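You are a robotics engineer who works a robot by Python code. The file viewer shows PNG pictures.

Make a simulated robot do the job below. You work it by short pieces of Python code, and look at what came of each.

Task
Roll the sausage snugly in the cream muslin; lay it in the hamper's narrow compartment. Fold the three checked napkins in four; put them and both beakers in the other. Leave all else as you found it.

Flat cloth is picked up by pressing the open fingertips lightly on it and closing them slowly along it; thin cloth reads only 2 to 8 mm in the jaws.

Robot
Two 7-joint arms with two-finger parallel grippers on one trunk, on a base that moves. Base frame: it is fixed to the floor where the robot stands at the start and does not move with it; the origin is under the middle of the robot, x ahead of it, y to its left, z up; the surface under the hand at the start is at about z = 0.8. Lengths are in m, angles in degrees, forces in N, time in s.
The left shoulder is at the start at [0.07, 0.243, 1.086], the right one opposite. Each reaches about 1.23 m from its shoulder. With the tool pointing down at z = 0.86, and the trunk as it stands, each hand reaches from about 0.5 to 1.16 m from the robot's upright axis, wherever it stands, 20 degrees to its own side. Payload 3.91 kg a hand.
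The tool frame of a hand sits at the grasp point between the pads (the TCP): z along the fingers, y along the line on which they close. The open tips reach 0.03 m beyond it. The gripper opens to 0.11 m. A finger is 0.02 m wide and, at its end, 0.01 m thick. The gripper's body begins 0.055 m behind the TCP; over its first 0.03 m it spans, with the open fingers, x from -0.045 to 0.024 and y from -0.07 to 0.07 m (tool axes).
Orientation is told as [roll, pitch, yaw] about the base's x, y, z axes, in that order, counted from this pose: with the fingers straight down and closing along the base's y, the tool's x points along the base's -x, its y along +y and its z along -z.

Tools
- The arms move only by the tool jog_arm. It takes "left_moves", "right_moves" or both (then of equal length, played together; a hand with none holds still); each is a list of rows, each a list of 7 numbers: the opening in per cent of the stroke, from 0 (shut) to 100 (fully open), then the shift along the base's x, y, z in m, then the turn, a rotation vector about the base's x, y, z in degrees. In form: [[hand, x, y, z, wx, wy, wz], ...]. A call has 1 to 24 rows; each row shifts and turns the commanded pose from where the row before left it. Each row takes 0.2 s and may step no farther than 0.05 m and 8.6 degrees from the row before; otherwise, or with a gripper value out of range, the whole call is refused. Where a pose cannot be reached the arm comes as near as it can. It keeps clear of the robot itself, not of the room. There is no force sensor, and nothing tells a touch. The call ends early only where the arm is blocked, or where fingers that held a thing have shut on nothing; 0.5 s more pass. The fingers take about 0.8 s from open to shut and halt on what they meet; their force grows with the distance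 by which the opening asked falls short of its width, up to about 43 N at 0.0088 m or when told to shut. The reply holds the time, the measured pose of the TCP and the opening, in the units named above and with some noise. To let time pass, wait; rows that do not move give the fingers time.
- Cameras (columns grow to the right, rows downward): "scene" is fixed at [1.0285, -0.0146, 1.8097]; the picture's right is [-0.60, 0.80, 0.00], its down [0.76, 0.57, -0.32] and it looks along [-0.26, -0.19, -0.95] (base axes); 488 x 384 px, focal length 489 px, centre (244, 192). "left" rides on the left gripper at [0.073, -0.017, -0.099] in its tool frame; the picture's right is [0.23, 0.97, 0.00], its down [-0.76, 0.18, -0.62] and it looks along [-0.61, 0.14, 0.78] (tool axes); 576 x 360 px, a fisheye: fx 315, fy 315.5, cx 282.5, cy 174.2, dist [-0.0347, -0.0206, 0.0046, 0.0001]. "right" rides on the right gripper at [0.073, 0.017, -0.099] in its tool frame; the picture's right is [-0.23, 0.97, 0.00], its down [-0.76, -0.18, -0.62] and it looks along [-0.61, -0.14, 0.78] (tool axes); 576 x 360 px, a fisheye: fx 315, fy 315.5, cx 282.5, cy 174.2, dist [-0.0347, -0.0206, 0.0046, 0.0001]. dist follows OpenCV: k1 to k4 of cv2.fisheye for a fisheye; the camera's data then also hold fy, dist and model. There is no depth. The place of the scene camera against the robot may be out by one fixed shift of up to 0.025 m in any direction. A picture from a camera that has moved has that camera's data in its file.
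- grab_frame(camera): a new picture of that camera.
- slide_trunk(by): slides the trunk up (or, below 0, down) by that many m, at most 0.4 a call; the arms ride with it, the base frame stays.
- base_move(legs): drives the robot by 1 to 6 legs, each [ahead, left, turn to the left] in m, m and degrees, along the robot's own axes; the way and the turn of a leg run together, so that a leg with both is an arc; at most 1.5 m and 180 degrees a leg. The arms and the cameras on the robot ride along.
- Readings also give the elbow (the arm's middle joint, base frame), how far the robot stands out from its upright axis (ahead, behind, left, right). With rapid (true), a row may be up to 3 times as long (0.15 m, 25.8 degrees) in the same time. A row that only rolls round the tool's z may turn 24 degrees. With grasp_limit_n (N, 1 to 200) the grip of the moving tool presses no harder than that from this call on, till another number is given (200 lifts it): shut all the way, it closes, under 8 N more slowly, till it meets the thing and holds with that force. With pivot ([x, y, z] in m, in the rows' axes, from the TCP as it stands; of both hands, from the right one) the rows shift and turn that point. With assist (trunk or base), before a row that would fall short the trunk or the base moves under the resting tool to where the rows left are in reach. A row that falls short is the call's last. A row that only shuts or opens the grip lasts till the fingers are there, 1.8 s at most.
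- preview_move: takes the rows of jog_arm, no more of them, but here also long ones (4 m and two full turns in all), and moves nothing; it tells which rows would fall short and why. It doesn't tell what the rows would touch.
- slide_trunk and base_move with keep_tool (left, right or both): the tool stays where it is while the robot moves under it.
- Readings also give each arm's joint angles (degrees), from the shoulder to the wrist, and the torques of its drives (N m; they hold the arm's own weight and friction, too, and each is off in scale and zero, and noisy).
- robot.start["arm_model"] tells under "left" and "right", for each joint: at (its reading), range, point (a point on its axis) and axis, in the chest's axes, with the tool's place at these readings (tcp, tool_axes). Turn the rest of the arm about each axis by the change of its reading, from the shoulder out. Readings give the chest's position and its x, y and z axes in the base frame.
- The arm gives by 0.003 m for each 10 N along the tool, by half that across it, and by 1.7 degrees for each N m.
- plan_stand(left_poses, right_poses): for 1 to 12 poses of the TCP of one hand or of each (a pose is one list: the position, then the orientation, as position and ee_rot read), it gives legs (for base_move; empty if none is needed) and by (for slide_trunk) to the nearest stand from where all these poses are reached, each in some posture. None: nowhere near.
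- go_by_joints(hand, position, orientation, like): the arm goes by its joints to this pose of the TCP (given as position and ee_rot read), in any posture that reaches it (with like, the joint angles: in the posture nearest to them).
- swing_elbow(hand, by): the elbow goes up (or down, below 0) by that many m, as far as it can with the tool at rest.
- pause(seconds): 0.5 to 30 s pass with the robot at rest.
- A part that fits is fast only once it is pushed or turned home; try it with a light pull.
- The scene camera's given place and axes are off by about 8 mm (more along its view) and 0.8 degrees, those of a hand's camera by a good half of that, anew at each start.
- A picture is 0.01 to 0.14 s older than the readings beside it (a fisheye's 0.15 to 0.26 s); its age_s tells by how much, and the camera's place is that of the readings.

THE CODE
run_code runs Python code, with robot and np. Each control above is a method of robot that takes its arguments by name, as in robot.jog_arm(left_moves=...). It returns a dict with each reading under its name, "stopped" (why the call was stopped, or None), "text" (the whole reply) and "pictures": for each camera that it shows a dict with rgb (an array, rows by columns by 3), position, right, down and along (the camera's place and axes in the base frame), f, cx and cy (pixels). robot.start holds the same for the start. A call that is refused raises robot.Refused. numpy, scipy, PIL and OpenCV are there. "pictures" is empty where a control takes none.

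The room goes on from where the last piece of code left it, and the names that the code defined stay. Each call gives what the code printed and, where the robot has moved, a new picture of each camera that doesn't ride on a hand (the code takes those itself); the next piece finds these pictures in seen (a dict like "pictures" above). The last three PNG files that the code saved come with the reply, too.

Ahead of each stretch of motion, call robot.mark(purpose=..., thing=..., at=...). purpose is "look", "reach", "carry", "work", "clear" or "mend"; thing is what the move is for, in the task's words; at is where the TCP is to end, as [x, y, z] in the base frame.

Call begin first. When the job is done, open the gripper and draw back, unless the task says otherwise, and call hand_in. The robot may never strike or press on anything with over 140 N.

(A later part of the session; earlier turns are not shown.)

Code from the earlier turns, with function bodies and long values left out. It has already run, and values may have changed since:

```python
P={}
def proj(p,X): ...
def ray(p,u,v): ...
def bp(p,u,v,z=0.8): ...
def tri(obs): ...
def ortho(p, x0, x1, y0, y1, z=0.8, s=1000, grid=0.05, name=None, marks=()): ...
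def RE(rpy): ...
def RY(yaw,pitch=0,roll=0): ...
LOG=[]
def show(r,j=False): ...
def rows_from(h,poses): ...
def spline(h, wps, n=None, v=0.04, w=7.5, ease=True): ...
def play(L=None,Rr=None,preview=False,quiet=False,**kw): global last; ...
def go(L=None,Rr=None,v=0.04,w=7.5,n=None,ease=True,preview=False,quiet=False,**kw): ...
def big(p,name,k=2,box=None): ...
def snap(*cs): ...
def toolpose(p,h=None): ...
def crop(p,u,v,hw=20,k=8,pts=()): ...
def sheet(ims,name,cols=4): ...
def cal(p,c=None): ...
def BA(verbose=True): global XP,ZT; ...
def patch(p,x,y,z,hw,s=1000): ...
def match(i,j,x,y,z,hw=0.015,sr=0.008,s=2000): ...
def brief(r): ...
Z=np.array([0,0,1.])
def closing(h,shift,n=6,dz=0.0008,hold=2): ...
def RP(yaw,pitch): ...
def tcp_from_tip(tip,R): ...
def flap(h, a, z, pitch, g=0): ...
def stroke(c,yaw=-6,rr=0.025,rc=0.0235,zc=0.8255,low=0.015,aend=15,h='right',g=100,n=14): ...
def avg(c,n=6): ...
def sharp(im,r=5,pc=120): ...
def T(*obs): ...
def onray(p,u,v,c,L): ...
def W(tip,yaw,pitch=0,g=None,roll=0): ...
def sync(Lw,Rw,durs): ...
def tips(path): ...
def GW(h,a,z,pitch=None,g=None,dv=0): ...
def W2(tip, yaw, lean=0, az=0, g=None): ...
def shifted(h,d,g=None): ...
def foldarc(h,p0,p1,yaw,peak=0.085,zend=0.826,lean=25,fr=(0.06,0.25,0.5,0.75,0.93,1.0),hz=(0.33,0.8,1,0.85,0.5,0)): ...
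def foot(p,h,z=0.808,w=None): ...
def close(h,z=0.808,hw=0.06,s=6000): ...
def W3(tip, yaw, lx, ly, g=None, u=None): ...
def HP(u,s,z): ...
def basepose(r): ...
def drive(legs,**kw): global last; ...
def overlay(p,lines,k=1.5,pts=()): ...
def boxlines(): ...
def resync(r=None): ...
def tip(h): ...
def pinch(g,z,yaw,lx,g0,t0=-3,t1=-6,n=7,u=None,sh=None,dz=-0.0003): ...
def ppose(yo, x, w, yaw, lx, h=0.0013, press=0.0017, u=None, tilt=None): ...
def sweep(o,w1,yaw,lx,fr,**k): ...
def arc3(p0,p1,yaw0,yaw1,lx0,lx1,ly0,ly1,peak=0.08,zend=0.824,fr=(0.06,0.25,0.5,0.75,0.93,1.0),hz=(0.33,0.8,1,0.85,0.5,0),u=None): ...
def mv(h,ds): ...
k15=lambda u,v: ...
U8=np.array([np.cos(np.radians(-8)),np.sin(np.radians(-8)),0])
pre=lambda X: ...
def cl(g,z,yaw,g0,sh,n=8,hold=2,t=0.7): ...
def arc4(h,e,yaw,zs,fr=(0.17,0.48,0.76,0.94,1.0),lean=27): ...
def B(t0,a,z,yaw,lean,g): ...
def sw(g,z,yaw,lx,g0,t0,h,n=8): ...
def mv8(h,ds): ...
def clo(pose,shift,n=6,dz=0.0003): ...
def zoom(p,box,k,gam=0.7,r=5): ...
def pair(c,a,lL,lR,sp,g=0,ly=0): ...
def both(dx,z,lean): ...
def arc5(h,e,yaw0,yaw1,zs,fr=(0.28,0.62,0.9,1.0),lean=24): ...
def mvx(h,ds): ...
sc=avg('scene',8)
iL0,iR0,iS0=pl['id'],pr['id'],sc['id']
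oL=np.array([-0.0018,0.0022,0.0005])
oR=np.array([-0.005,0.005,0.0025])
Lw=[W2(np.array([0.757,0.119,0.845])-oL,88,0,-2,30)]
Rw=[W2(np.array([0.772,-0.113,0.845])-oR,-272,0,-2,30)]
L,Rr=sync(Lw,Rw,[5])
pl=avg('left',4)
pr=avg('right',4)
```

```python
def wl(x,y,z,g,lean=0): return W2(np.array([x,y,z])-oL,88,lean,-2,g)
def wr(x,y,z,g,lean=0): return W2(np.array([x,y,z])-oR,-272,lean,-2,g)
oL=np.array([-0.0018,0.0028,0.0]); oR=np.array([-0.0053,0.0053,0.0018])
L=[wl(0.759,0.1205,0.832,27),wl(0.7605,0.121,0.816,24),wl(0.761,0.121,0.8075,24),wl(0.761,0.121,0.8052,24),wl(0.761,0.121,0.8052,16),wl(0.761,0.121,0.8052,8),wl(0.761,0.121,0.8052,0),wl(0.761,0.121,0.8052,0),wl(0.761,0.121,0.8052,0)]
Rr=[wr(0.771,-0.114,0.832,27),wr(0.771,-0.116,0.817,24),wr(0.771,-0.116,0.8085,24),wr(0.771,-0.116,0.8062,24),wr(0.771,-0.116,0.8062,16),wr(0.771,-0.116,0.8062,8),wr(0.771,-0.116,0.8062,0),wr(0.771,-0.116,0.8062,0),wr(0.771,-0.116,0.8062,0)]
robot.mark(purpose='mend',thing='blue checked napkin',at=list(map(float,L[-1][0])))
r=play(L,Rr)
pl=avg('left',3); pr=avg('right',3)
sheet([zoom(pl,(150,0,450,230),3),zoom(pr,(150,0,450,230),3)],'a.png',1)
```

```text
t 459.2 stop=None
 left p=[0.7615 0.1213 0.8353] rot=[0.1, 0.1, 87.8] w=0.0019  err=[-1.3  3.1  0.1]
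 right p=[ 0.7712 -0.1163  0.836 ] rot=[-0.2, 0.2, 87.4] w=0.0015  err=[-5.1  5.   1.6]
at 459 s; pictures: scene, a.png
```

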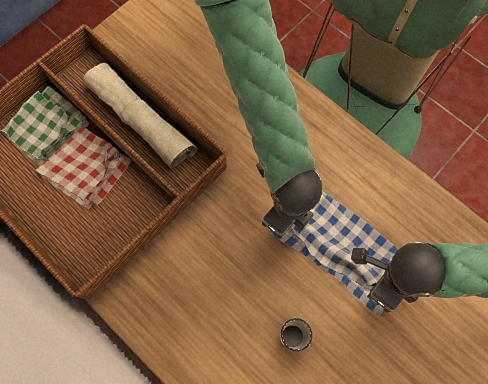

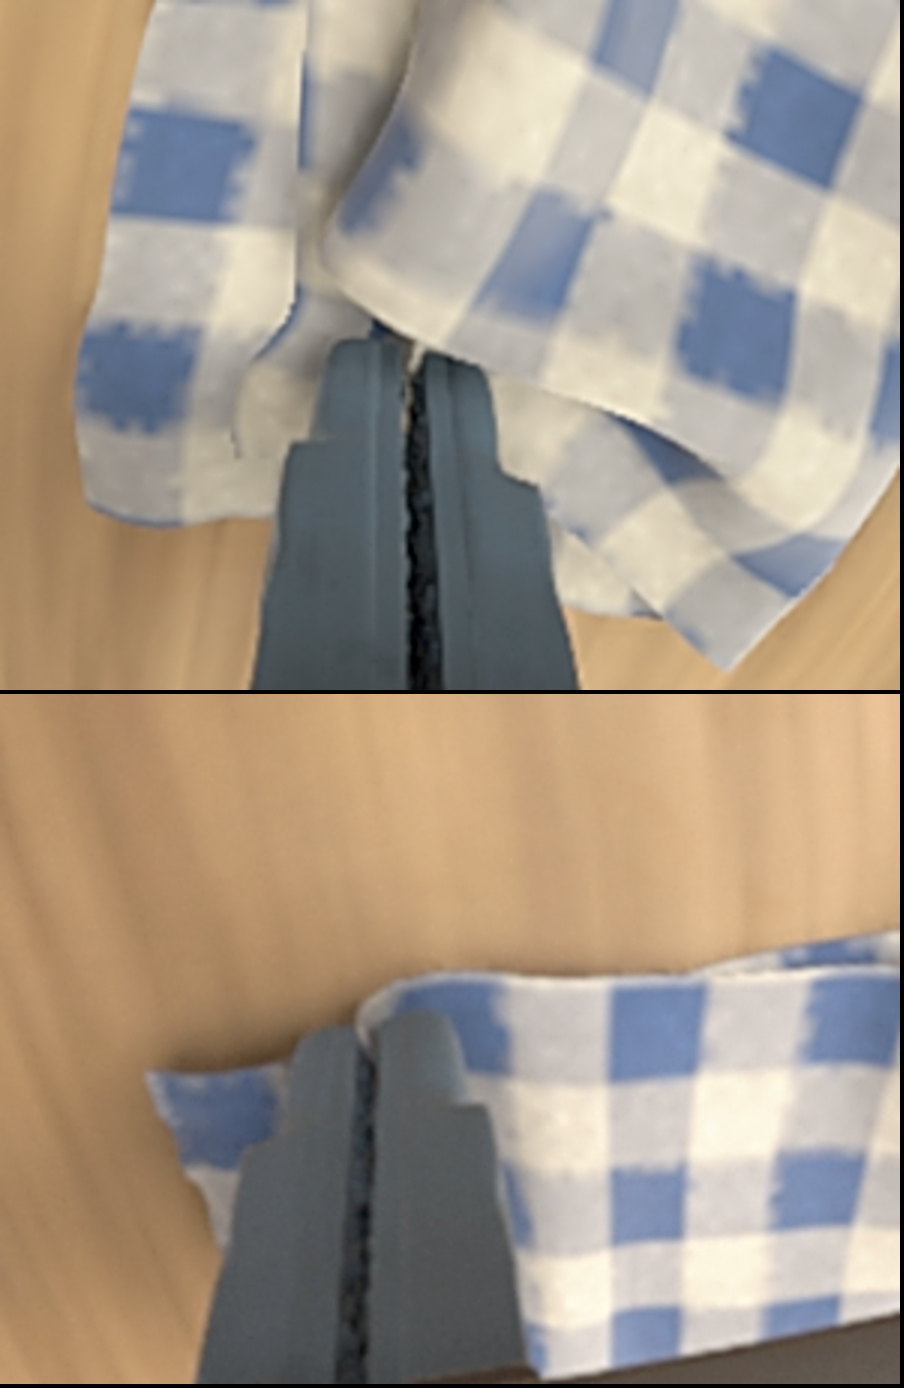

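```python
L=[wl(0.762,0.125,0.809,0),wl(0.765,0.134,0.812,0),wl(0.769,0.142,0.811,0),wl(0.772,0.146,0.809,0)]
Rr=[wr(0.774,-0.116,0.809,0),wr(0.783,-0.116,0.812,0),wr(0.792,-0.116,0.811,0),wr(0.796,-0.116,0.809,0)]
robot.mark(purpose='mend',thing='blue checked napkin',at=list(map(float,L[-1][0])))
r=play(L,Rr)
pl=avg('left',3); pr=avg('right',3)
sheet([zoom(pl,(150,0,450,230),3),zoom(pr,(150,0,450,230),3)],'a.png',1)
ortho(cal(avg('scene',4)),0.6,0.9,-0.2,0.22,z=0.805,s=2600,grid=0.05).save('c.png')
```

```text
t 460.6 stop=None
 left p=[0.772  0.1463 0.8387] rot=[0.1, 0.1, 87.8] w=0.0019  err=[-1.8  3.1 -0.3]
 right p=[ 0.7963 -0.1158  0.8393] rot=[-0.2, 0.2, 87.4] w=0.0015  err=[-5.   5.5  2.1]
at 461 s; pictures: scene, a.png, c.png
```

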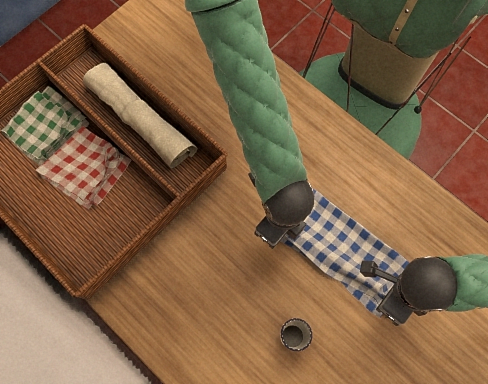

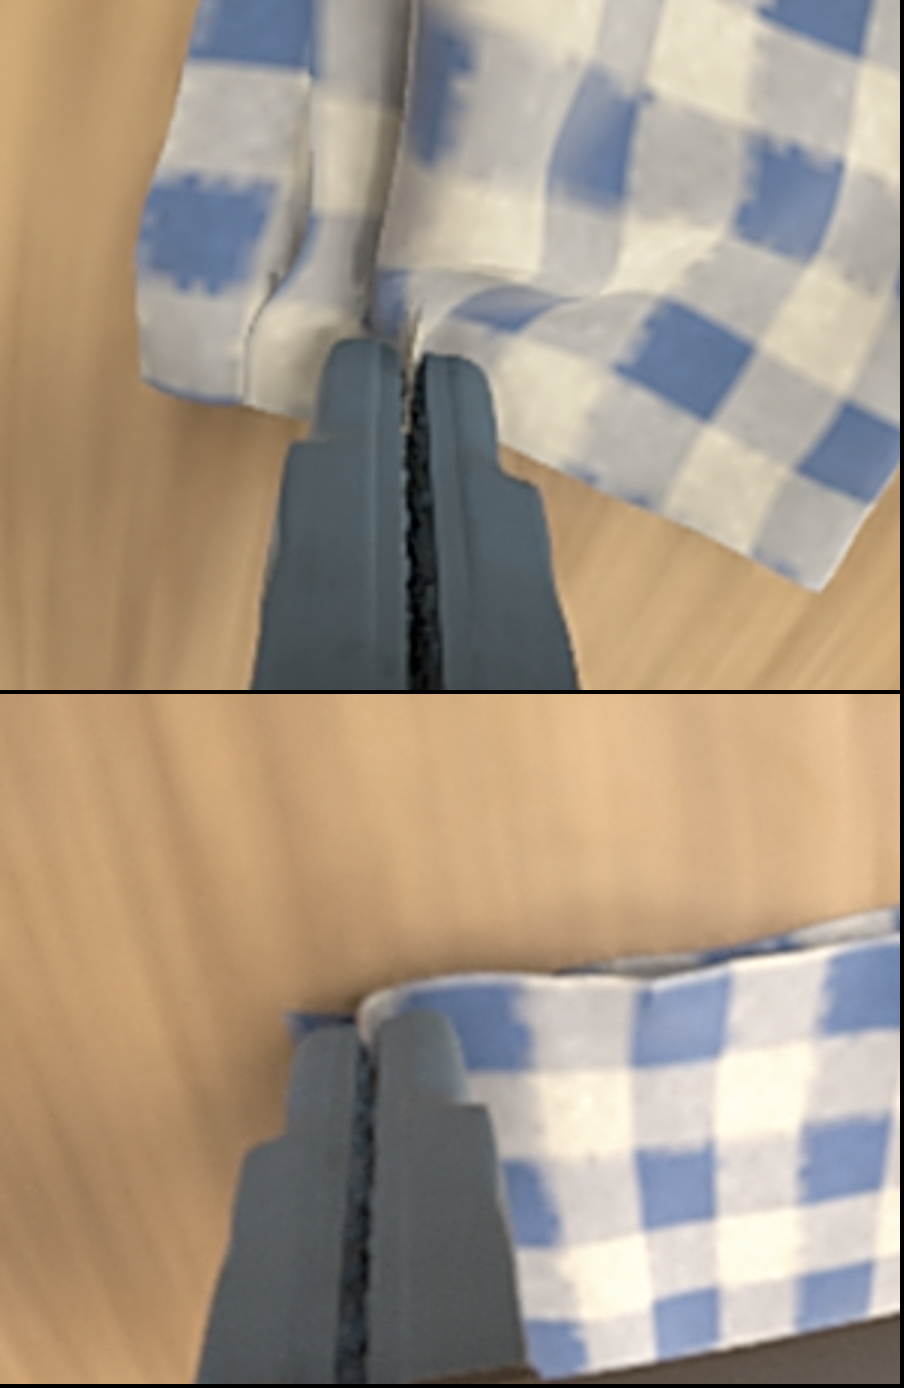

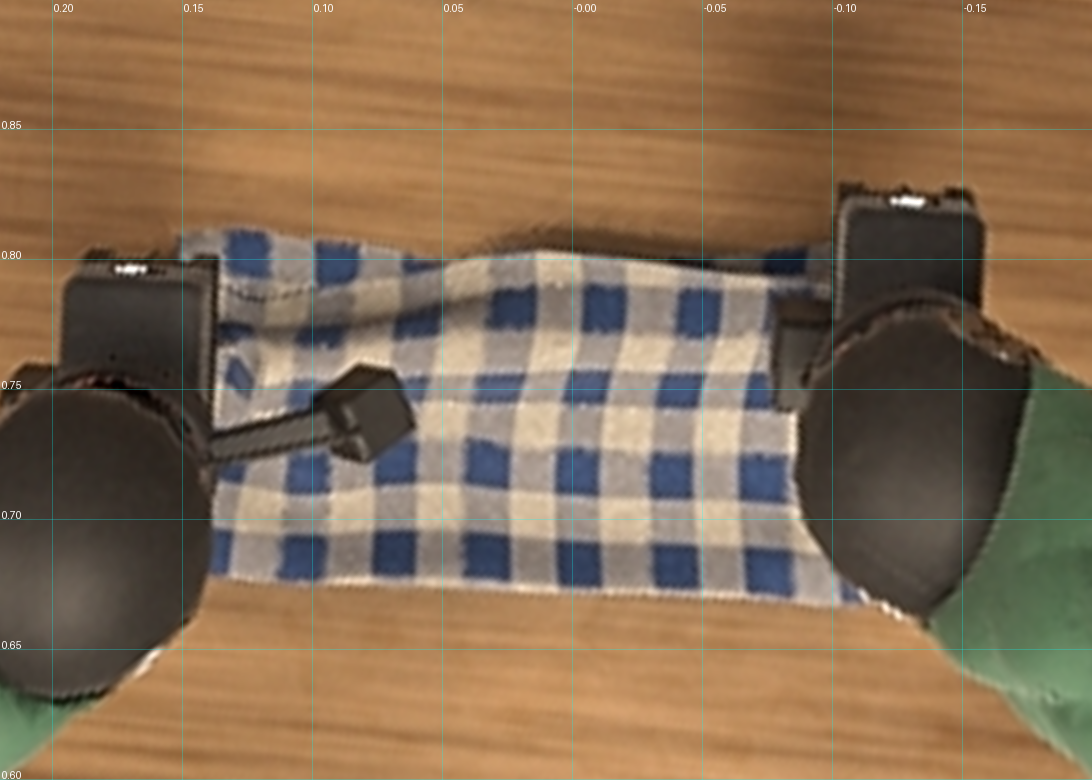

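```python
L=[wl(0.777,0.146,0.808,0),wl(0.783,0.146,0.807,12),wl(0.789,0.146,0.8065,22),wl(0.791,0.146,0.8065,22),wl(0.80,0.146,0.8065,22),wl(0.812,0.146,0.807,22),wl(0.822,0.146,0.810,22),wl(0.826,0.146,0.825,24),wl(0.822,0.142,0.855,28),wl(0.81,0.135,0.875,32)]
Rr=[wr(0.797,-0.116,0.808,0),wr(0.802,-0.116,0.808,12),wr(0.807,-0.116,0.808,22),wr(0.808,-0.116,0.808,22),wr(0.814,-0.116,0.808,22),wr(0.822,-0.116,0.8085,22),wr(0.828,-0.116,0.812,22),wr(0.830,-0.116,0.827,24),wr(0.826,-0.116,0.855,28),wr(0.82,-0.116,0.875,32)]
robot.mark(purpose='clear',thing='blue checked napkin',at=list(map(float,L[-1][0])))
r=play(L,Rr)
pl=avg('left',3); pr=avg('right',3)
sheet([zoom(pl,(180,0,480,230),3),zoom(pr,(180,0,480,230),3)],'a.png',1)
ortho(cal(avg('scene',4)),0.6,0.9,-0.2,0.22,z=0.805,s=2600,grid=0.05).save('c.png')
```

```text
t 463.0 stop=None
 left p=[0.8106 0.1354 0.9047] rot=[0.0, 0.1, 87.8] w=0.0350  err=[-1.2  3.2 -0.3]
 right p=[ 0.8198 -0.1163  0.9055] rot=[-0.1, 0.2, 87.4] w=0.0355  err=[-5.5  5.   2.3]
at 463 s; pictures: scene, a.png, c.png
```

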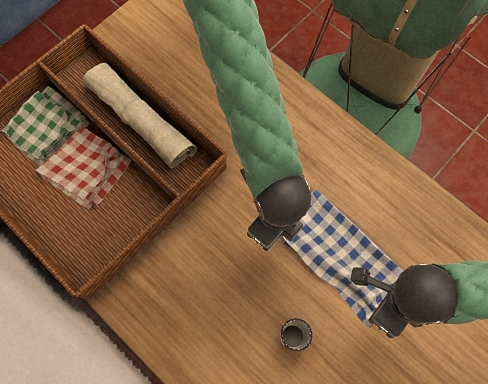

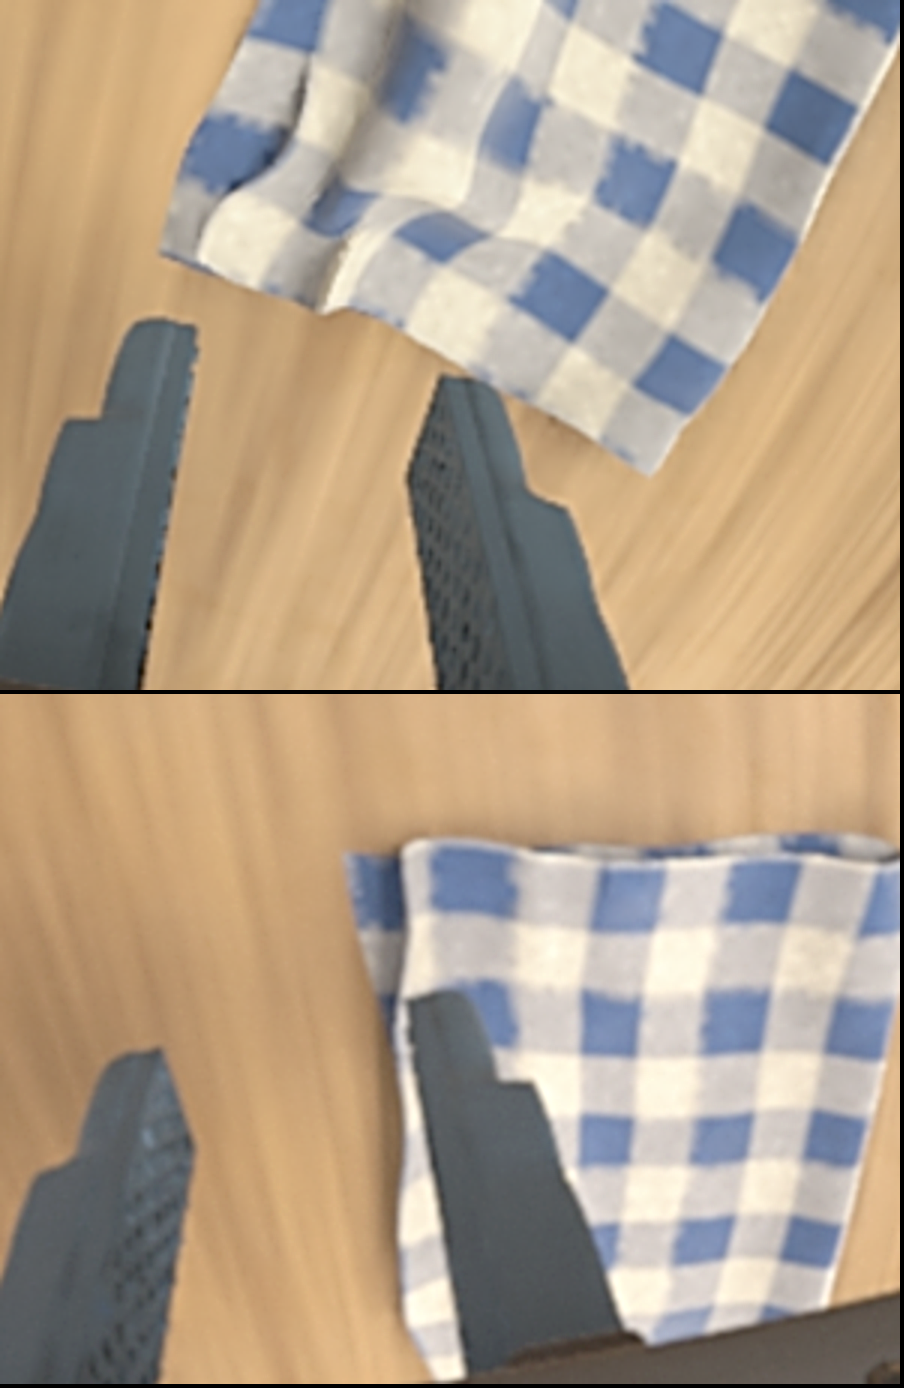

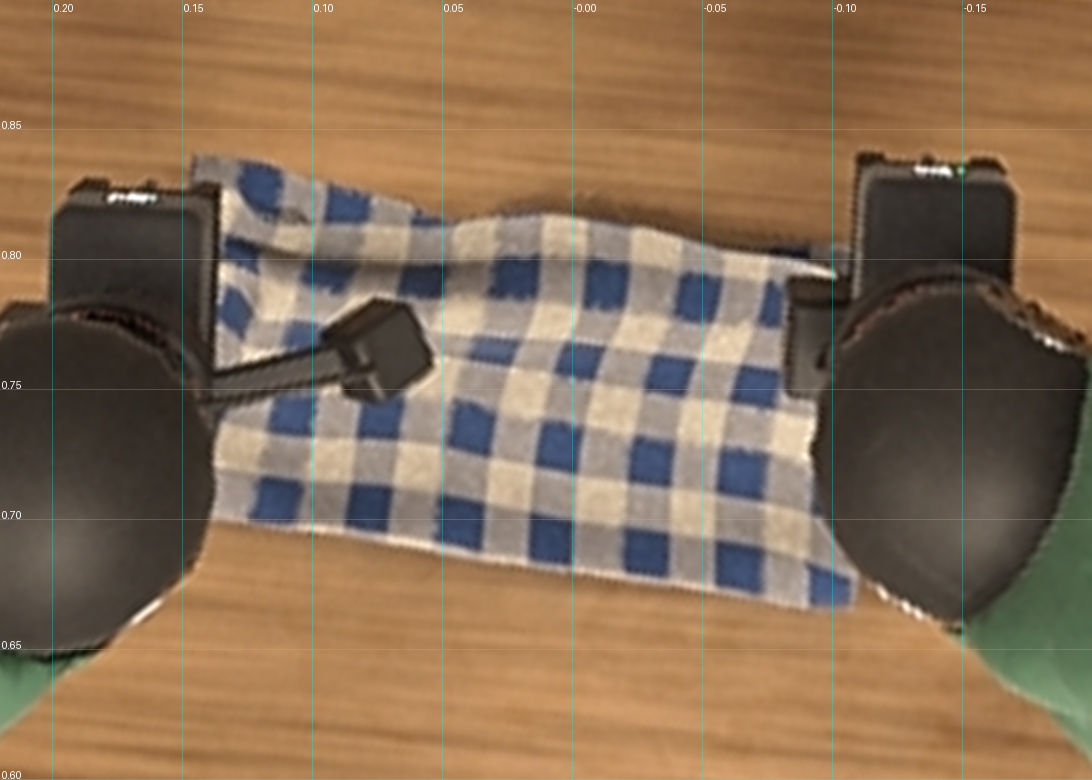

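```python
iL1,iR1=pl['id'],pr['id']
sheet([sharp(ortho(cal(pl),0.65,0.86,0.06,0.20,z=0.805,s=4000,grid=0.02)),sharp(ortho(cal(pr),0.65,0.86,-0.15,0.0,z=0.805,s=4000,grid=0.02))],'c.png',2)
for k in range(len(LOG)):
    c,rr=LOG[k]
    if rr['t']>255 and rr['t']<400:
        s='%d t%.0f '%(k,rr['t'])
        for h in('left','right'):
            s+=' | %s tip %s rot %s g%.0f w%.4f'%(h[0],np.round(c[h]['p']-c[h]['R'].apply([0,0,0.03]),4),rr[h+'_ee_rot'],c[h]['g'],rr[h+'_grip_width'])
        print(s)
```

```text
100 t257  | l tip [ 0.64  -0.02   0.875] rot [-0.3, -10.1, -8.1] g45 w0.0479 | r tip [ 0.742 -0.033  0.875] rot [-0.2, -10.1, 172.1] g45 w0.0507
101 t258  | l tip [ 0.65   -0.0195  0.8025] rot [3.8, -10.1, -9.8] g43 w0.0479 | r tip [ 0.745  -0.036   0.8025] rot [-4.0, -9.8, 171.6] g39 w0.0437
102 t260  | l tip [0.6536 0.0032 0.8005] rot [4.1, -10.2, -9.8] g0 w0.0073 | r tip [ 0.7483 -0.0153  0.8005] rot [-4.0, -10.0, 171.7] g0 w0.0095
103 t262  | l tip [0.6576 0.0072 0.8605] rot [2.1, -10.1, -9.5] g0 w0.0027 | r tip [ 0.7523 -0.0113  0.8605] rot [-2.3, -10.2, 171.4] g0 w0.0026
104 t265  | l tip [ 0.8987 -0.0497  1.055 ] rot [0.1, -10.2, -6.3] g0 w0.0027 | r tip [ 0.9946 -0.0597  1.055 ] rot [-0.1, -10.3, 173.8] g0 w0.0026
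105 t274  | l tip [ 0.8867 -0.7113  0.824 ] rot [0.1, -10.1, -6.2] g0 w0.0027 | r tip [ 0.9827 -0.7214  0.824 ] rot [-0.1, -10.2, 173.9] g0 w0.0026
106 t276  | l tip [ 0.8875 -0.7043  0.925 ] rot [0.3, -10.0, -6.2] g24 w0.0267 | r tip [ 0.9834 -0.7144  0.925 ] rot [-0.2, -10.3, 173.9] g24 w0.0247
107 t281  | l tip [ 0.5978 -0.3127  0.885 ] rot [0.1, -0.4, -96.0] g31 w0.0337 | r tip [ 0.58   -0.5888  0.885 ] rot [-0.1, -0.3, -96.4] g31 w0.0347
108 t288  | l tip [0.5745 0.5664 0.7985] rot [-0.1, -0.4, -94.4] g31 w0.0338 | r tip [0.5569 0.2953 0.7985] rot [-0.1, -0.5, -97.7] g31 w0.0347
109 t290  | l tip [0.5805 0.5658 0.7975] rot [0.0, -0.6, -94.2] g0 w0.0019 | r tip [0.5629 0.2947 0.7975] rot [0.0, -0.4, -97.5] g0 w0.0017
110 t294  | l tip [0.8    0.5524 0.822 ] rot [-26.6, -1.0, -94.4] g0 w0.0019 | r tip [0.777  0.2756 0.822 ] rot [-27.2, -0.5, -95.9] g0 w0.0017
111 t295  | l tip [0.808  0.5516 0.827 ] rot [-27.1, -0.9, -94.4] g26 w0.0287 | r tip [0.789  0.2743 0.827 ] rot [-27.0, -0.7, -96.0] g26 w0.0287
112 t298  | l tip [0.8  0.52 0.9 ] rot [-6.8, 3.7, -65.3] g33 w0.0359 | r tip [0.795 0.277 0.895] rot [-7.7, -9.6, -145.3] g33 w0.0359
113 t301  | l tip [0.705 0.289 0.842] rot [0.2, -9.3, -3.2] g34 w0.0359 | r tip [0.81  0.284 0.842] rot [-0.2, -9.3, 176.6] g40 w0.0428
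114 t302  | l tip [0.702  0.2835 0.7995] rot [0.4, -9.4, -3.2] g34 w0.0359 | r tip [0.812  0.2835 0.7995] rot [-0.2, -9.2, 176.6] g40 w0.0428
115 t304  | l tip [0.702  0.2835 0.7995] rot [0.4, -9.2, -3.2] g34 w0.0357 | r tip [0.8    0.2805 0.7993] rot [-0.2, -10.4, 176.2] g40 w0.0427
116 t305  | l tip [0.7029 0.3005 0.7998] rot [0.3, -9.0, -3.3] g0 w0.0017 | r tip [0.8011 0.301  0.7999] rot [-0.1, -10.4, 176.4] g0 w0.0019
117 t307  | l tip [0.702  0.2835 0.812 ] rot [3.2, -11.1, -3.9] g35 w0.0386 | r tip [0.799  0.2795 0.812 ] rot [-2.9, -1.5, 176.5] g42 w0.0459
118 t308  | l tip [0.702  0.2895 0.7995] rot [3.4, -11.3, -4.7] g35 w0.0384 | r tip [0.797  0.2835 0.798 ] rot [-2.9, -0.8, 175.5] g42 w0.0457
119 t309  | l tip [0.7025 0.2996 0.7993] rot [4.8, -11.2, -4.9] g15 w0.0167 | r tip [0.7976 0.2958 0.7978] rot [-4.3, -0.7, 175.2] g18 w0.0206
120 t311  | l tip [0.7032 0.3124 0.7987] rot [3.1, -11.3, -4.6] g15 w0.0155 | r tip [0.7983 0.3091 0.7969] rot [-2.8, -1.0, 175.4] g16 w0.0172
121 t313  | l tip [0.7035 0.3174 0.7976] rot [2.1, -11.2, -4.6] g0 w0.0024 | r tip [0.7986 0.3149 0.7956] rot [-1.2, -0.8, 175.5] g0 w0.0041
122 t317  | l tip [0.719 0.509 0.824] rot [-27.2, -7.1, 3.6] g0 w0.0022 | r tip [0.815  0.5015 0.824 ] rot [27.2, -4.0, 173.2] g0 w0.0019
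123 t320  | l tip [0.7219 0.5649 0.874 ] rot [-27.4, -6.9, 3.6] g28 w0.0313 | r tip [0.818  0.5594 0.874 ] rot [27.1, -3.9, 173.1] g28 w0.0320
124 t322  | l tip [0.71  0.427 0.858] rot [2.2, -9.4, -5.5] g36 w0.0403 | r tip [0.81   0.4155 0.858 ] rot [-1.8, -7.6, 174.7] g36 w0.0389
125 t324  | l tip [0.707  0.434  0.7995] rot [2.7, -9.4, -5.6] g36 w0.0403 | r tip [0.811  0.4225 0.7992] rot [-2.8, -7.3, 174.8] g36 w0.0389
126 t325  | l tip [0.709  0.4569 0.7998] rot [2.6, -9.3, -5.7] g0 w0.0112 | r tip [0.8129 0.4444 0.7995] rot [-2.4, -7.5, 174.8] g0 w0.0020
127 t327  | l tip [0.713  0.4589 0.8598] rot [1.4, -9.5, -5.5] g0 w0.0111 | r tip [0.8169 0.4464 0.8595] rot [-1.2, -8.9, 174.6] g0 w0.0020
128 t330  | l tip [0.8805 0.3383 1.075 ] rot [0.2, -10.0, -6.3] g0 w0.0111 | r tip [0.9846 0.3273 1.075 ] rot [0.3, -8.5, 173.3] g0 w0.0019
129 t342  | l tip [ 0.8944 -0.5814  0.824 ] rot [0.3, -9.9, -6.3] g0 w0.0111 | r tip [ 0.9985 -0.5923  0.824 ] rot [-0.1, -8.3, 173.5] g0 w0.0019
130 t345  | l tip [ 0.8948 -0.5774  0.925 ] rot [0.1, -10.1, -5.9] g29 w0.0311 | r tip [ 0.9989 -0.5883  0.925 ] rot [-0.1, -8.3, 173.5] g26 w0.0279
131 t349  | l tip [ 0.8423 -0.2519  0.925 ] rot [0.1, 0.0, -99.1] g31 w0.0342 | r tip [ 0.8023 -0.5194  0.925 ] rot [-0.1, -0.1, -99.5] g31 w0.0338
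132 t355  | l tip [0.9128 0.5487 0.7985] rot [0.1, 0.0, -96.5] g31 w0.0342 | r tip [0.8779 0.2764 0.798 ] rot [0.0, 0.2, -100.6] g31 w0.0338
133 t359  | l tip [0.9168 0.5482 0.798 ] rot [0.1, -0.2, -96.3] g0 w0.0000 | r tip [0.8818 0.2759 0.7977] rot [-0.1, 0.1, -100.7] g0 w0.0000
134 t360  | l tip [0.9148 0.5467 0.815 ] rot [0.8, 0.0, -96.2] g44 w0.0483 | r tip [0.8829 0.2754 0.815 ] rot [0.6, -0.2, -100.6] g44 w0.0479
135 t370  | l tip [0.9253 0.5429 0.7974] rot [1.0, -0.1, -96.3] g0 w0.0024 | r tip [0.8838 0.2756 0.7968] rot [0.8, 0.0, -100.7] g0 w0.0022
136 t372  | l tip [0.6733 0.5823 0.842 ] rot [0.2, 0.1, -98.3] g0 w0.0024 | r tip [0.6238 0.3081 0.842 ] rot [0.0, 0.1, -99.0] g0 w0.0022
137 t375  | l tip [0.8447 0.558  0.822 ] rot [-26.7, 0.1, -97.2] g0 w0.0024 | r tip [0.823  0.2772 0.822 ] rot [-27.1, 0.3, -97.6] g0 w0.0022
138 t378  | l tip [0.85 0.51 0.9 ] rot [-7.5, 4.9, -67.5] g36 w0.0393 | r tip [0.845 0.283 0.895] rot [-10.2, -8.4, -136.2] g36 w0.0394
139 t381  | l tip [0.734 0.306 0.842] rot [1.9, -3.9, -8.5] g40 w0.0423 | r tip [0.8565 0.289  0.842 ] rot [-0.6, -3.1, 171.2] g46 w0.0503
140 t382  | l tip [0.734  0.298  0.7988] rot [1.6, -2.9, -8.5] g43 w0.0471 | r tip [0.8575 0.2885 0.797 ] rot [-1.0, -3.0, 171.3] g46 w0.0503
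141 t384  | l tip [0.7371 0.3199 0.7985] rot [2.6, -2.9, -8.4] g0 w0.0061 | r tip [0.8608 0.3121 0.7969] rot [-2.7, -3.0, 171.5] g0 w0.0024
142 t388  | l tip [0.762 0.534 0.824] rot [-26.8, -3.7, -4.0] g0 w0.0026 | r tip [0.886  0.5145 0.824 ] rot [26.9, -2.8, 168.8] g0 w0.0024
143 t391  | l tip [0.7695 0.5875 0.872 ] rot [-27.0, -3.6, -4.0] g30 w0.0337 | r tip [0.8935 0.568  0.872 ] rot [27.1, -3.0, 168.8] g30 w0.0340
144 t394  | l tip [0.77  0.444 0.852] rot [2.1, -9.0, -7.4] g36 w0.0396 | r tip [0.876  0.4285 0.852 ] rot [-1.9, -7.0, 172.4] g36 w0.0399
145 t397  | l tip [0.7716 0.4668 0.8006] rot [2.5, -9.1, -7.6] g0 w0.0090 | r tip [0.8796 0.4488 0.7995] rot [-2.5, -7.3, 172.6] g0 w0.0104
146 t399  | l tip [0.7756 0.4688 0.8606] rot [1.4, -9.2, -7.4] g0 w0.0078 | r tip [0.8836 0.4508 0.8595] rot [-0.9, -8.3, 172.3] g0 w0.0100
at 463 s; pictures: c.png
```

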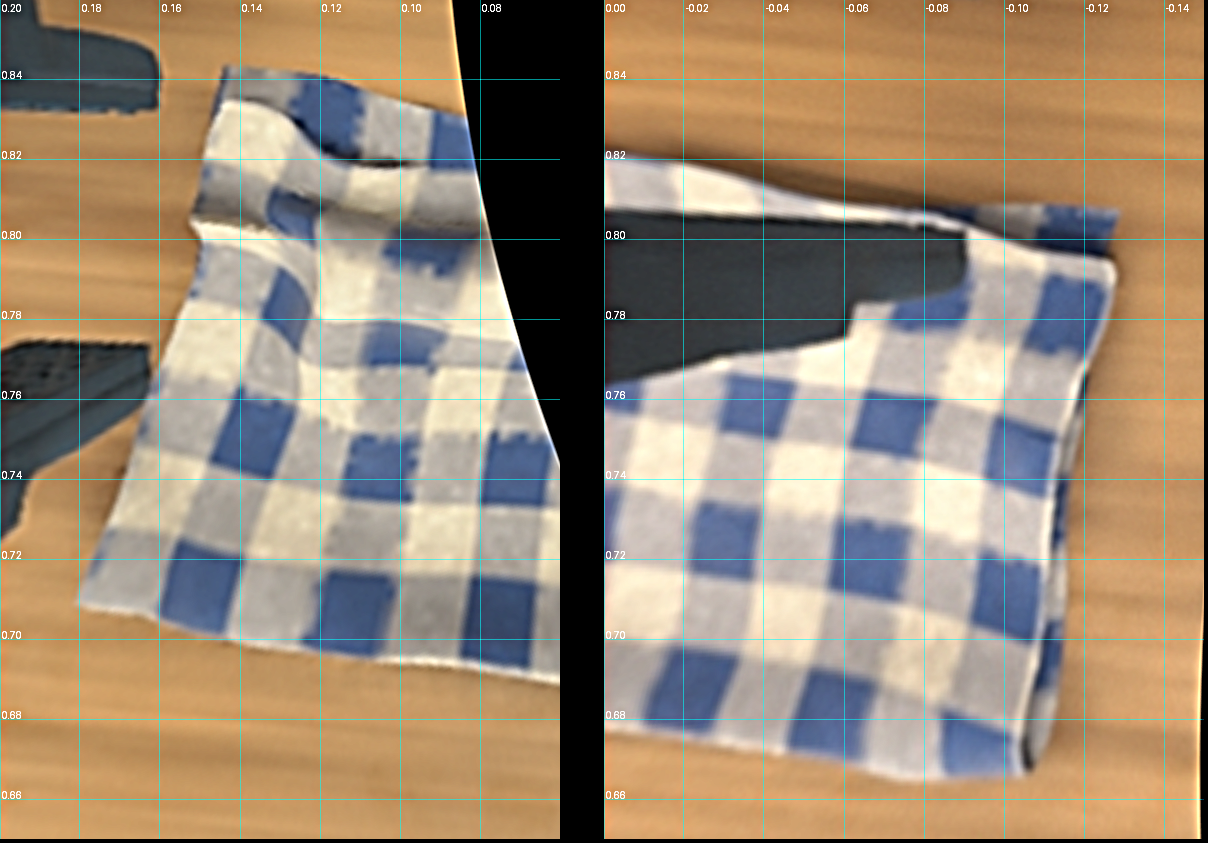

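```python
gN=np.array([0.6735,-0.089,0]); gF=np.array([0.7975,-0.1065,0])
oL=np.array([-0.001,0.002,0.0]); oR=np.array([-0.005,0.005,0.0018])
xy=lambda o: np.r_[o[:2],0]
Lw=[W3([0.745,0.06,0.89],45,-1,0,37,u=U8),W3([0.688,-0.045,0.875],8,-2,-0.6,41,u=U8),W3(gN-xy(oL)+Z*0.842,-8,-3,-1.3,43,u=U8)]
Rw=[W3([0.82,-0.116,0.885],-228,1,0,38,u=U8),W3([0.81,-0.113,0.87],-198,2,-0.5,44,u=U8),W3(gF-xy(oR)+Z*0.842,-188,3,-0.8,46,u=U8)]
L,Rr=sync(Lw,Rw,[6,5,3])
play(L,Rr,preview=True)
print(np.abs(np.array(rows_from('left',L))[:,1:]).max(0),np.abs(np.array(rows_from('right',Rr))[:,1:]).max(0))
```

```text
every row is in reach
[0.0132 0.0234 0.0111 0.4339 0.3106 7.5331] [0.0024 0.001  0.0094 0.2889 0.2624 7.4665]
at 463 s; pictures: scene
```

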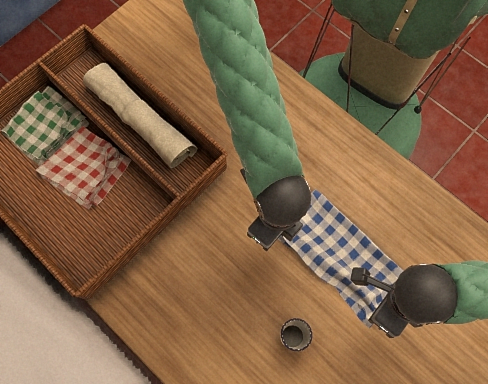

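```python
robot.mark(purpose='reach',thing='blue checked napkin',at=list(map(float,L[-1][0])))
r=play(L,Rr); show(r,True)
sheet([close('left',0.805,0.055,5000),close('right',0.805,0.055,5000)],'a.png',2)
sheet([zoom(P['left'],(150,0,450,230),3),zoom(P['right'],(150,0,450,230),3)],'b.png',1)
```

```text
t 466.4 stop=None
 left p=[ 0.6715 -0.0884  0.8723] rot=[1.6, -2.9, -8.1] w=0.0471  err=[-1.4  3.1  0.3]
 right p=[ 0.799  -0.1071  0.8743] rot=[-0.9, -3.2, 171.6] w=0.0498  err=[-5.   5.   2.3]
t 466.4 stop=None
 left p=[ 0.6715 -0.0884  0.8723] rot=[1.6, -2.9, -8.1] w=0.0471  err=[-1.4  3.1  0.3]
   q=[92.4, 47.9, -95.1, 131.8, 85.2, -87.3, 75.4] tq=[36.29, -3.82, 29.48, -1.82, -0.35, 0.11, 0.65] el=[0.555, 0.396, 1.1]
 right p=[ 0.799  -0.1071  0.8743] rot=[-0.9, -3.2, 171.6] w=0.0498  err=[-5.   5.   2.3]
   q=[117.0, 10.3, -124.1, 101.2, -62.3, 58.5, 83.2] tq=[44.27, 3.31, 15.22, -6.77, 0.12, 0.21, -0.21] el=[0.663, -0.531, 1.313]
at 466 s; pictures: scene, a.png, b.png
```

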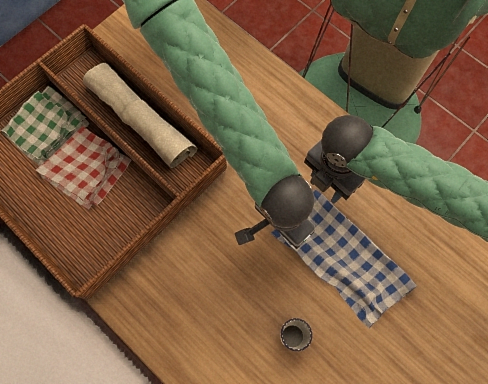

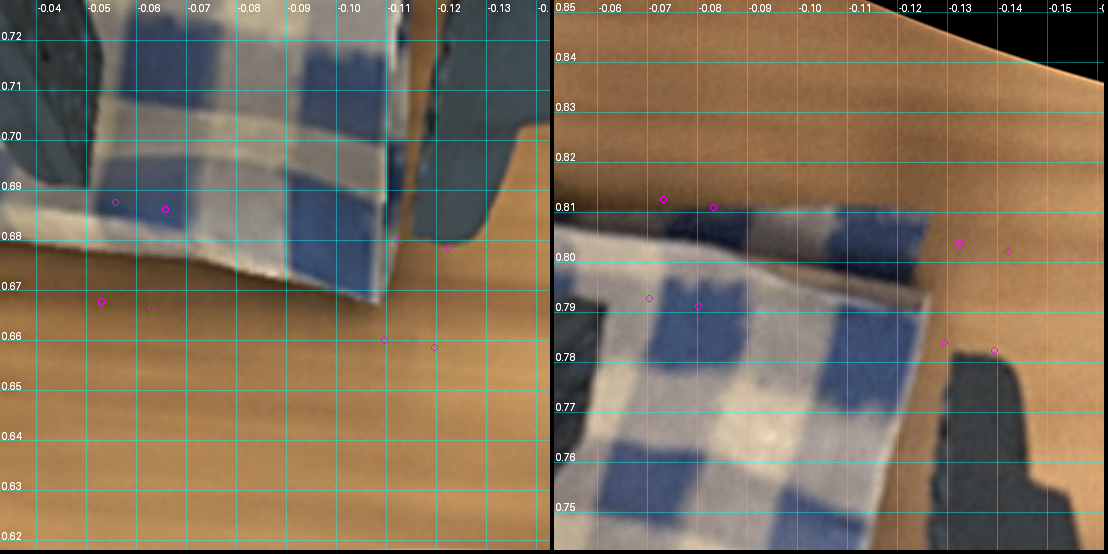

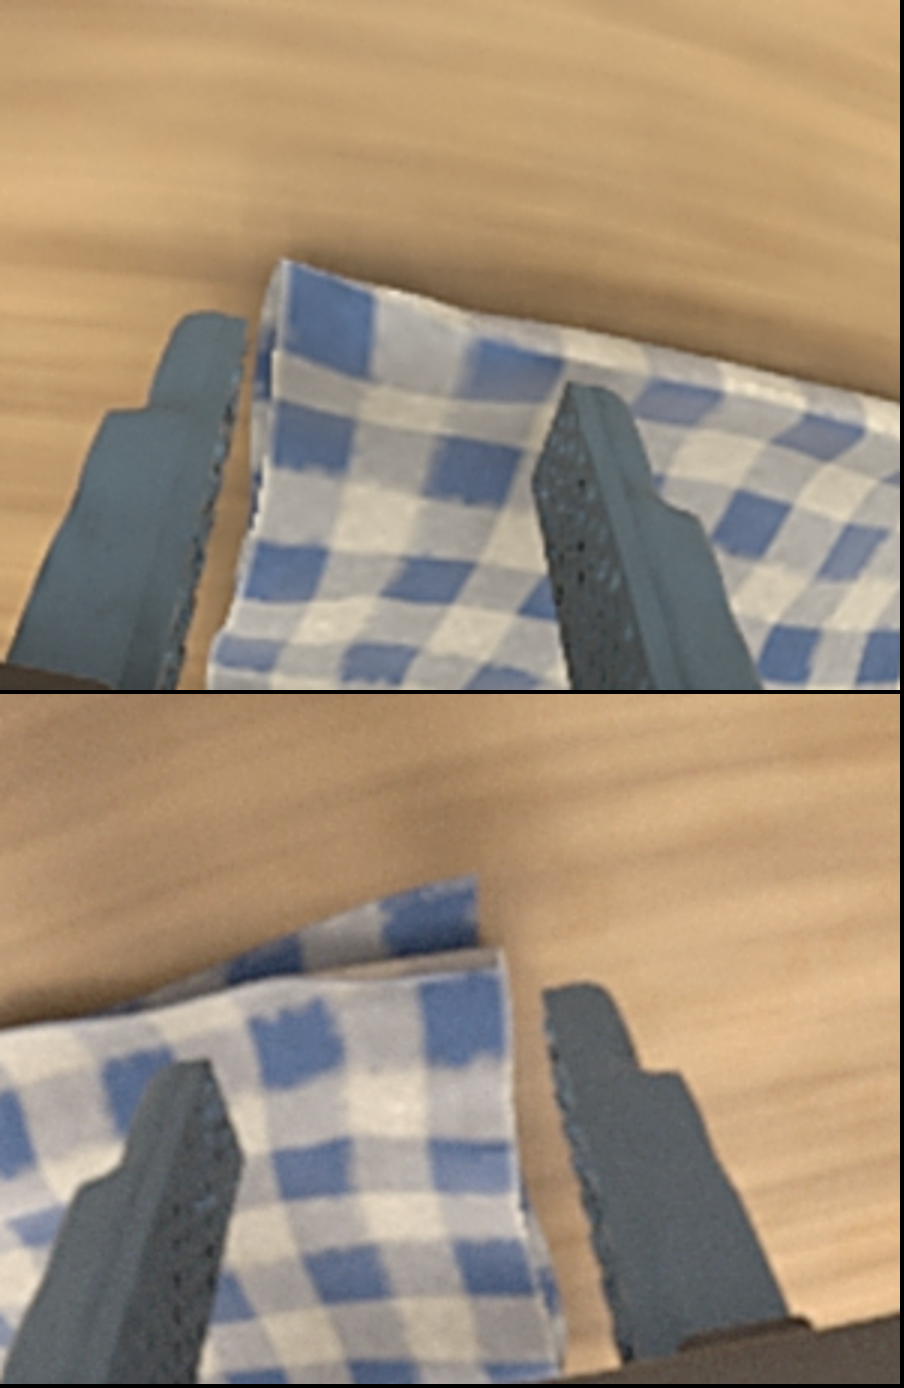

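```python
gN=np.array([0.6785,-0.0945,0]); gF=np.array([0.7955,-0.1065,0])
cN=gN-np.array([-0.0014,0.003,0]); cF=gF-xy(oR)
L=[W3(cN+Z*z,-8,-3,-1.3,g,u=U8) for z,g in[(0.83,44),(0.812,45),(0.803,45),(0.7988,45)]]
Rr=[W3(cF+Z*z,-188,3,-0.8,46,u=U8) for z in[0.83,0.812,0.802,0.797]]
robot.mark(purpose='reach',thing='blue checked napkin',at=list(map(float,L[-1][0])))
r=play(L,Rr); brief(r)
pl,pr=snap('left','right')
sheet([zoom(pl,(150,0,450,230),3),zoom(pr,(150,0,450,230),3)],'b.png',1)
```

```text
t 467.5 stop=None
 left p=[ 0.6769 -0.0951  0.8312] rot=[1.5, -2.9, -8.0] w=0.0500  err=[-1.4  2.9  2.4]
 right p=[ 0.7969 -0.1069  0.8313] rot=[-1.1, -3.2, 171.5] w=0.0496  err=[-5.1  5.2  4.3]
l z=0.8312 e=[-1.4  2.9  2.4] tq=[34.74, -3.4, 25.31, 0.11] w=0.0500 | r z=0.8313 e=[-5.1  5.2  4.3] tq=[40.7, 2.96, 13.04, -5.21] w=0.0496
at 468 s; pictures: scene, b.png
```

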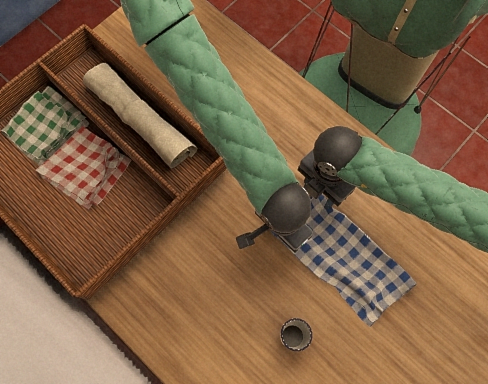

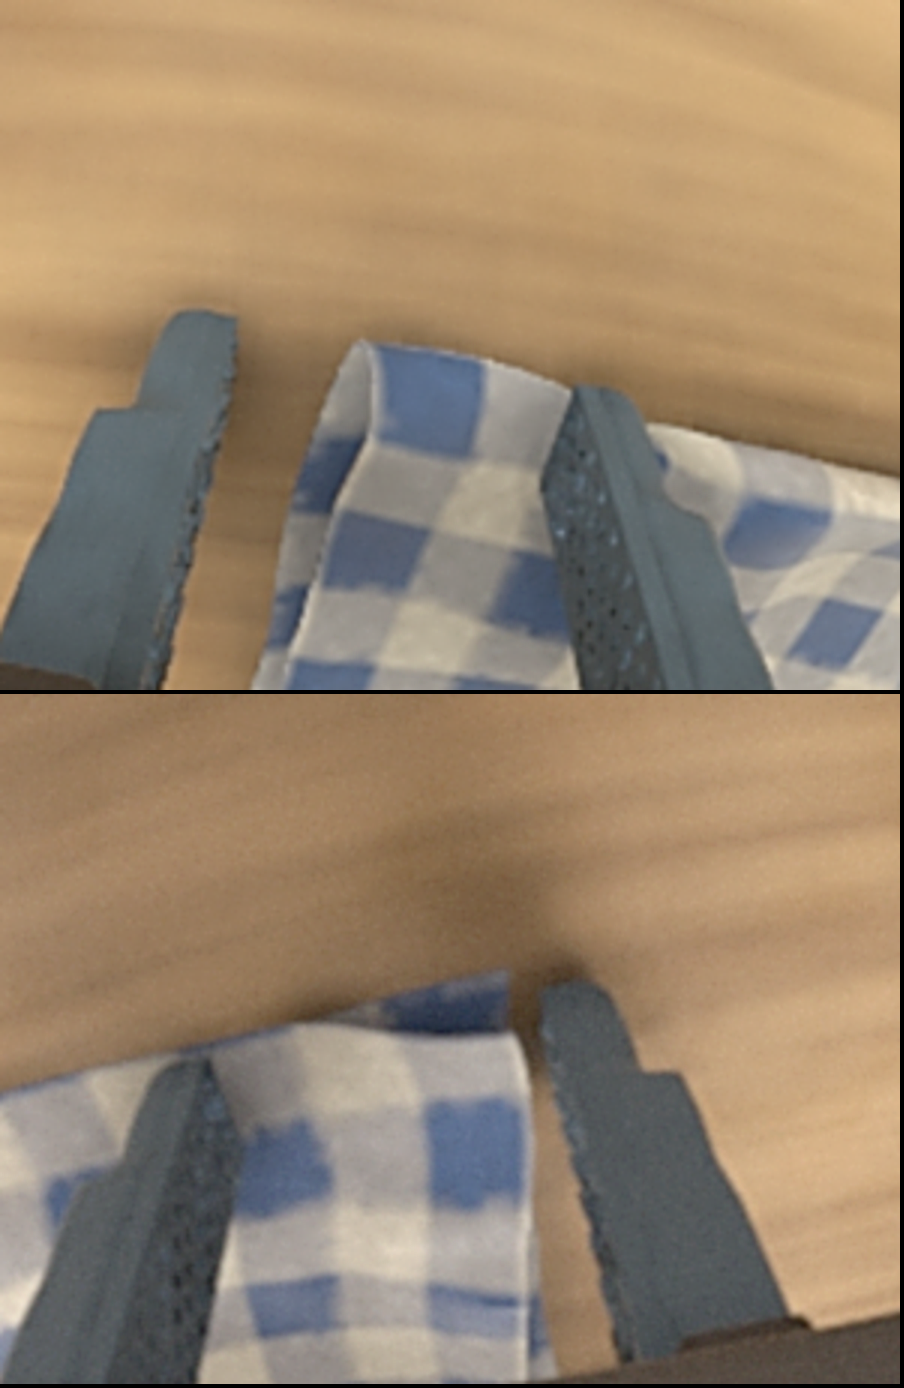

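```python
L=sw(cN,0.7988,-8,-3,45,1.3,0.0011); Rr=sw(cF,0.797,-188,3,46,0.8,0.0007)
robot.mark(purpose='reach',thing='blue checked napkin',at=list(map(float,L[-1][0])))
r=play(L,Rr); brief(r)
pl,pr=avg('left',2),avg('right',2)
sheet([zoom(pl,(170,30,420,220),4),zoom(pr,(170,30,420,220),4)],'b.png',1)
```

```text
t 469.6 stop=None
 left p=[ 0.6803 -0.0737  0.831 ] rot=[2.7, -2.9, -8.1] w=0.0082  err=[-1.1  1.9  2.6]
 right p=[ 0.8002 -0.0839  0.8316] rot=[-2.5, -2.8, 171.4] w=0.0102  err=[-5.   5.5  4.7]
l z=0.8310 e=[-1.1  1.9  2.6] tq=[34.13, -1.7, 25.27, -1.84] w=0.0082 | r z=0.8316 e=[-5.   5.5  4.7] tq=[40.69, 1.71, 12.84, -5.45] w=0.0102
at 470 s; pictures: scene, b.png
```

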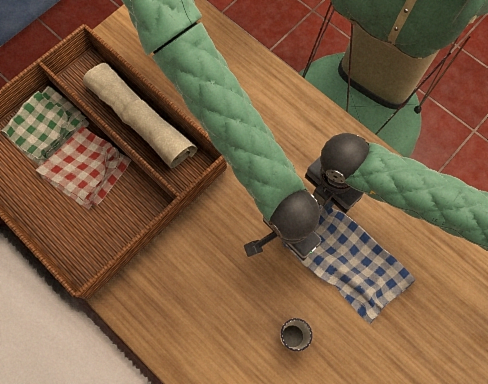

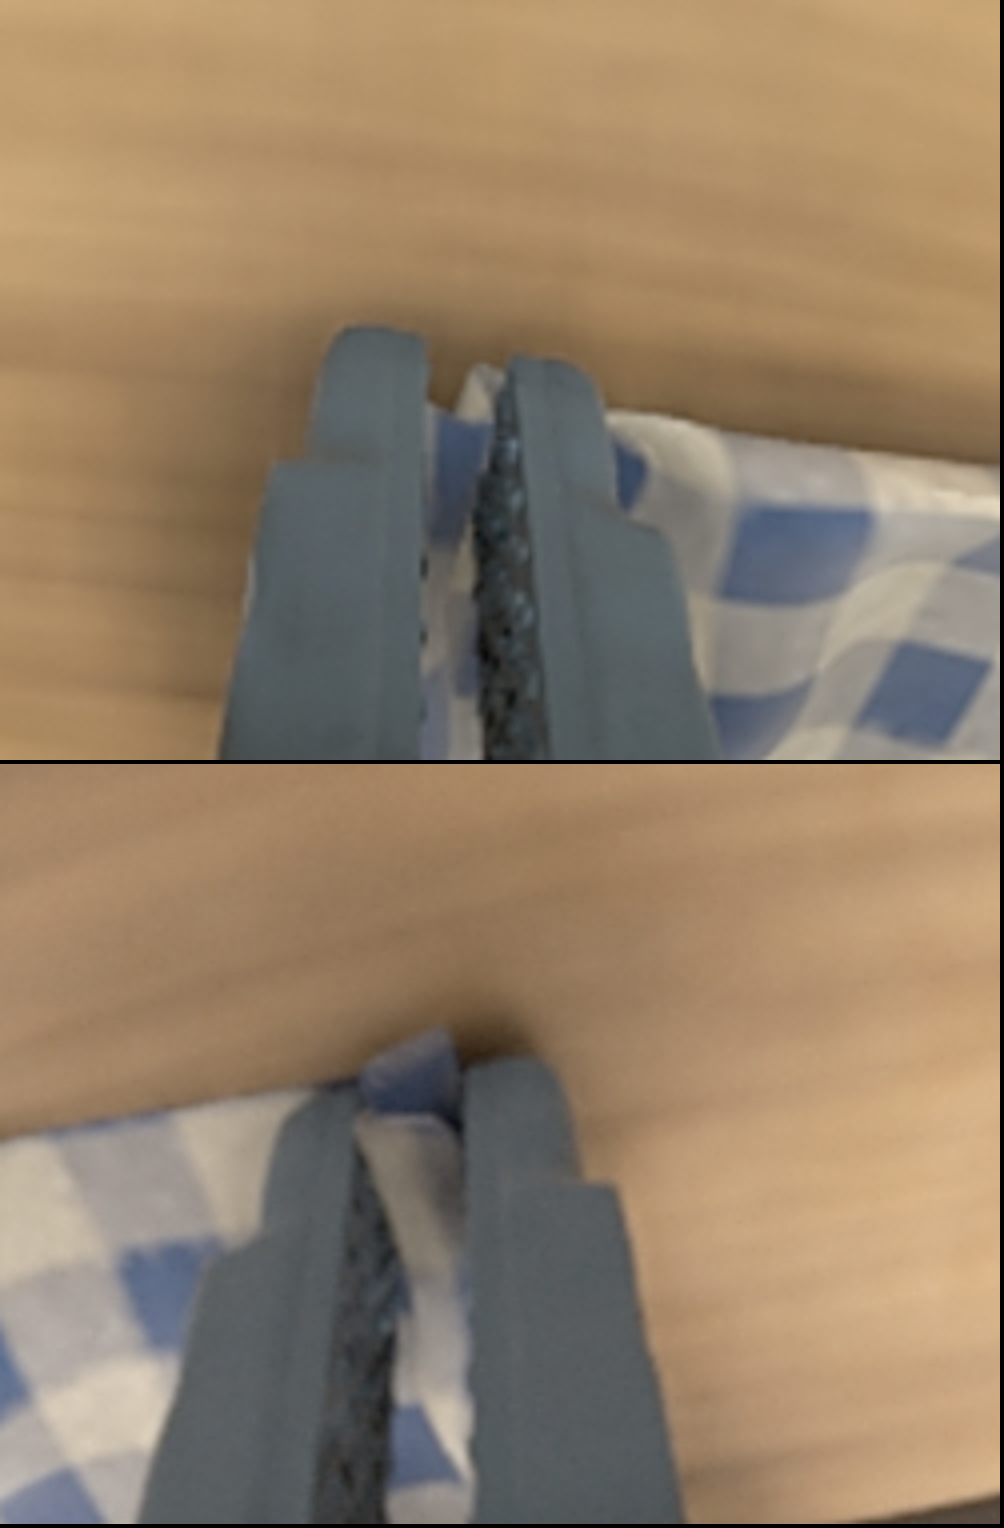

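```python
eN=np.array([0.709,0.143,0])-np.array([-0.0014,0.003,0]); eF=np.array([0.826,0.108,0])-xy(oR)
Lw=arc3(tip('left'),eN,-8,-10,-3,-3,-2.5,27,u=U8); Rw=arc3(tip('right'),eF,-188,-190,3,3,-2.5,27,u=U8)
L,Rr=sync(Lw,Rw,[3,3,3,3,3,3])
play(L,Rr,preview=True)
print(np.round(tips(L),3)[::2],np.round(tips(Rr),3)[::2])
robot.mark(purpose='work',thing='blue checked napkin',at=list(map(float,L[-1][0])))
r=play(L[:6],Rr[:6]); 
pl,pr,sc=snap('left','right','scene')
sheet([zoom(pl,(100,0,500,300),2),zoom(pr,(100,0,500,300),2)],'b.png',1)
```

```text
every row is in reach
[[ 0.683 -0.074  0.803]
 [ 0.684 -0.064  0.824]
 [ 0.687 -0.043  0.85 ]
 [ 0.691 -0.01   0.871]
 [ 0.696  0.027  0.881]
 [ 0.701  0.064  0.877]
 [ 0.705  0.097  0.868]
 [ 0.708  0.123  0.854]
 [ 0.71   0.136  0.836]
 [ 0.71   0.14   0.824]] [[ 0.804 -0.088  0.802]
 [ 0.805 -0.079  0.824]
 [ 0.808 -0.06   0.851]
 [ 0.812 -0.031  0.871]
 [ 0.817  0.002  0.881]
 [ 0.821  0.036  0.877]
 [ 0.826  0.065  0.868]
 [ 0.829  0.088  0.854]
 [ 0.831  0.1    0.836]
 [ 0.831  0.103  0.824]]
t 472.0 stop=None
 left p=[ 0.6854 -0.0207  0.8928] rot=[-3.9, -2.8, -8.3] w=0.0080  err=[-2.5  3.7 -0.1]
 right p=[ 0.8058 -0.0375  0.8948] rot=[3.8, -3.2, 171.0] w=0.0100  err=[-5.9  6.   1.9]
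at 472 s; pictures: scene, b.png
```

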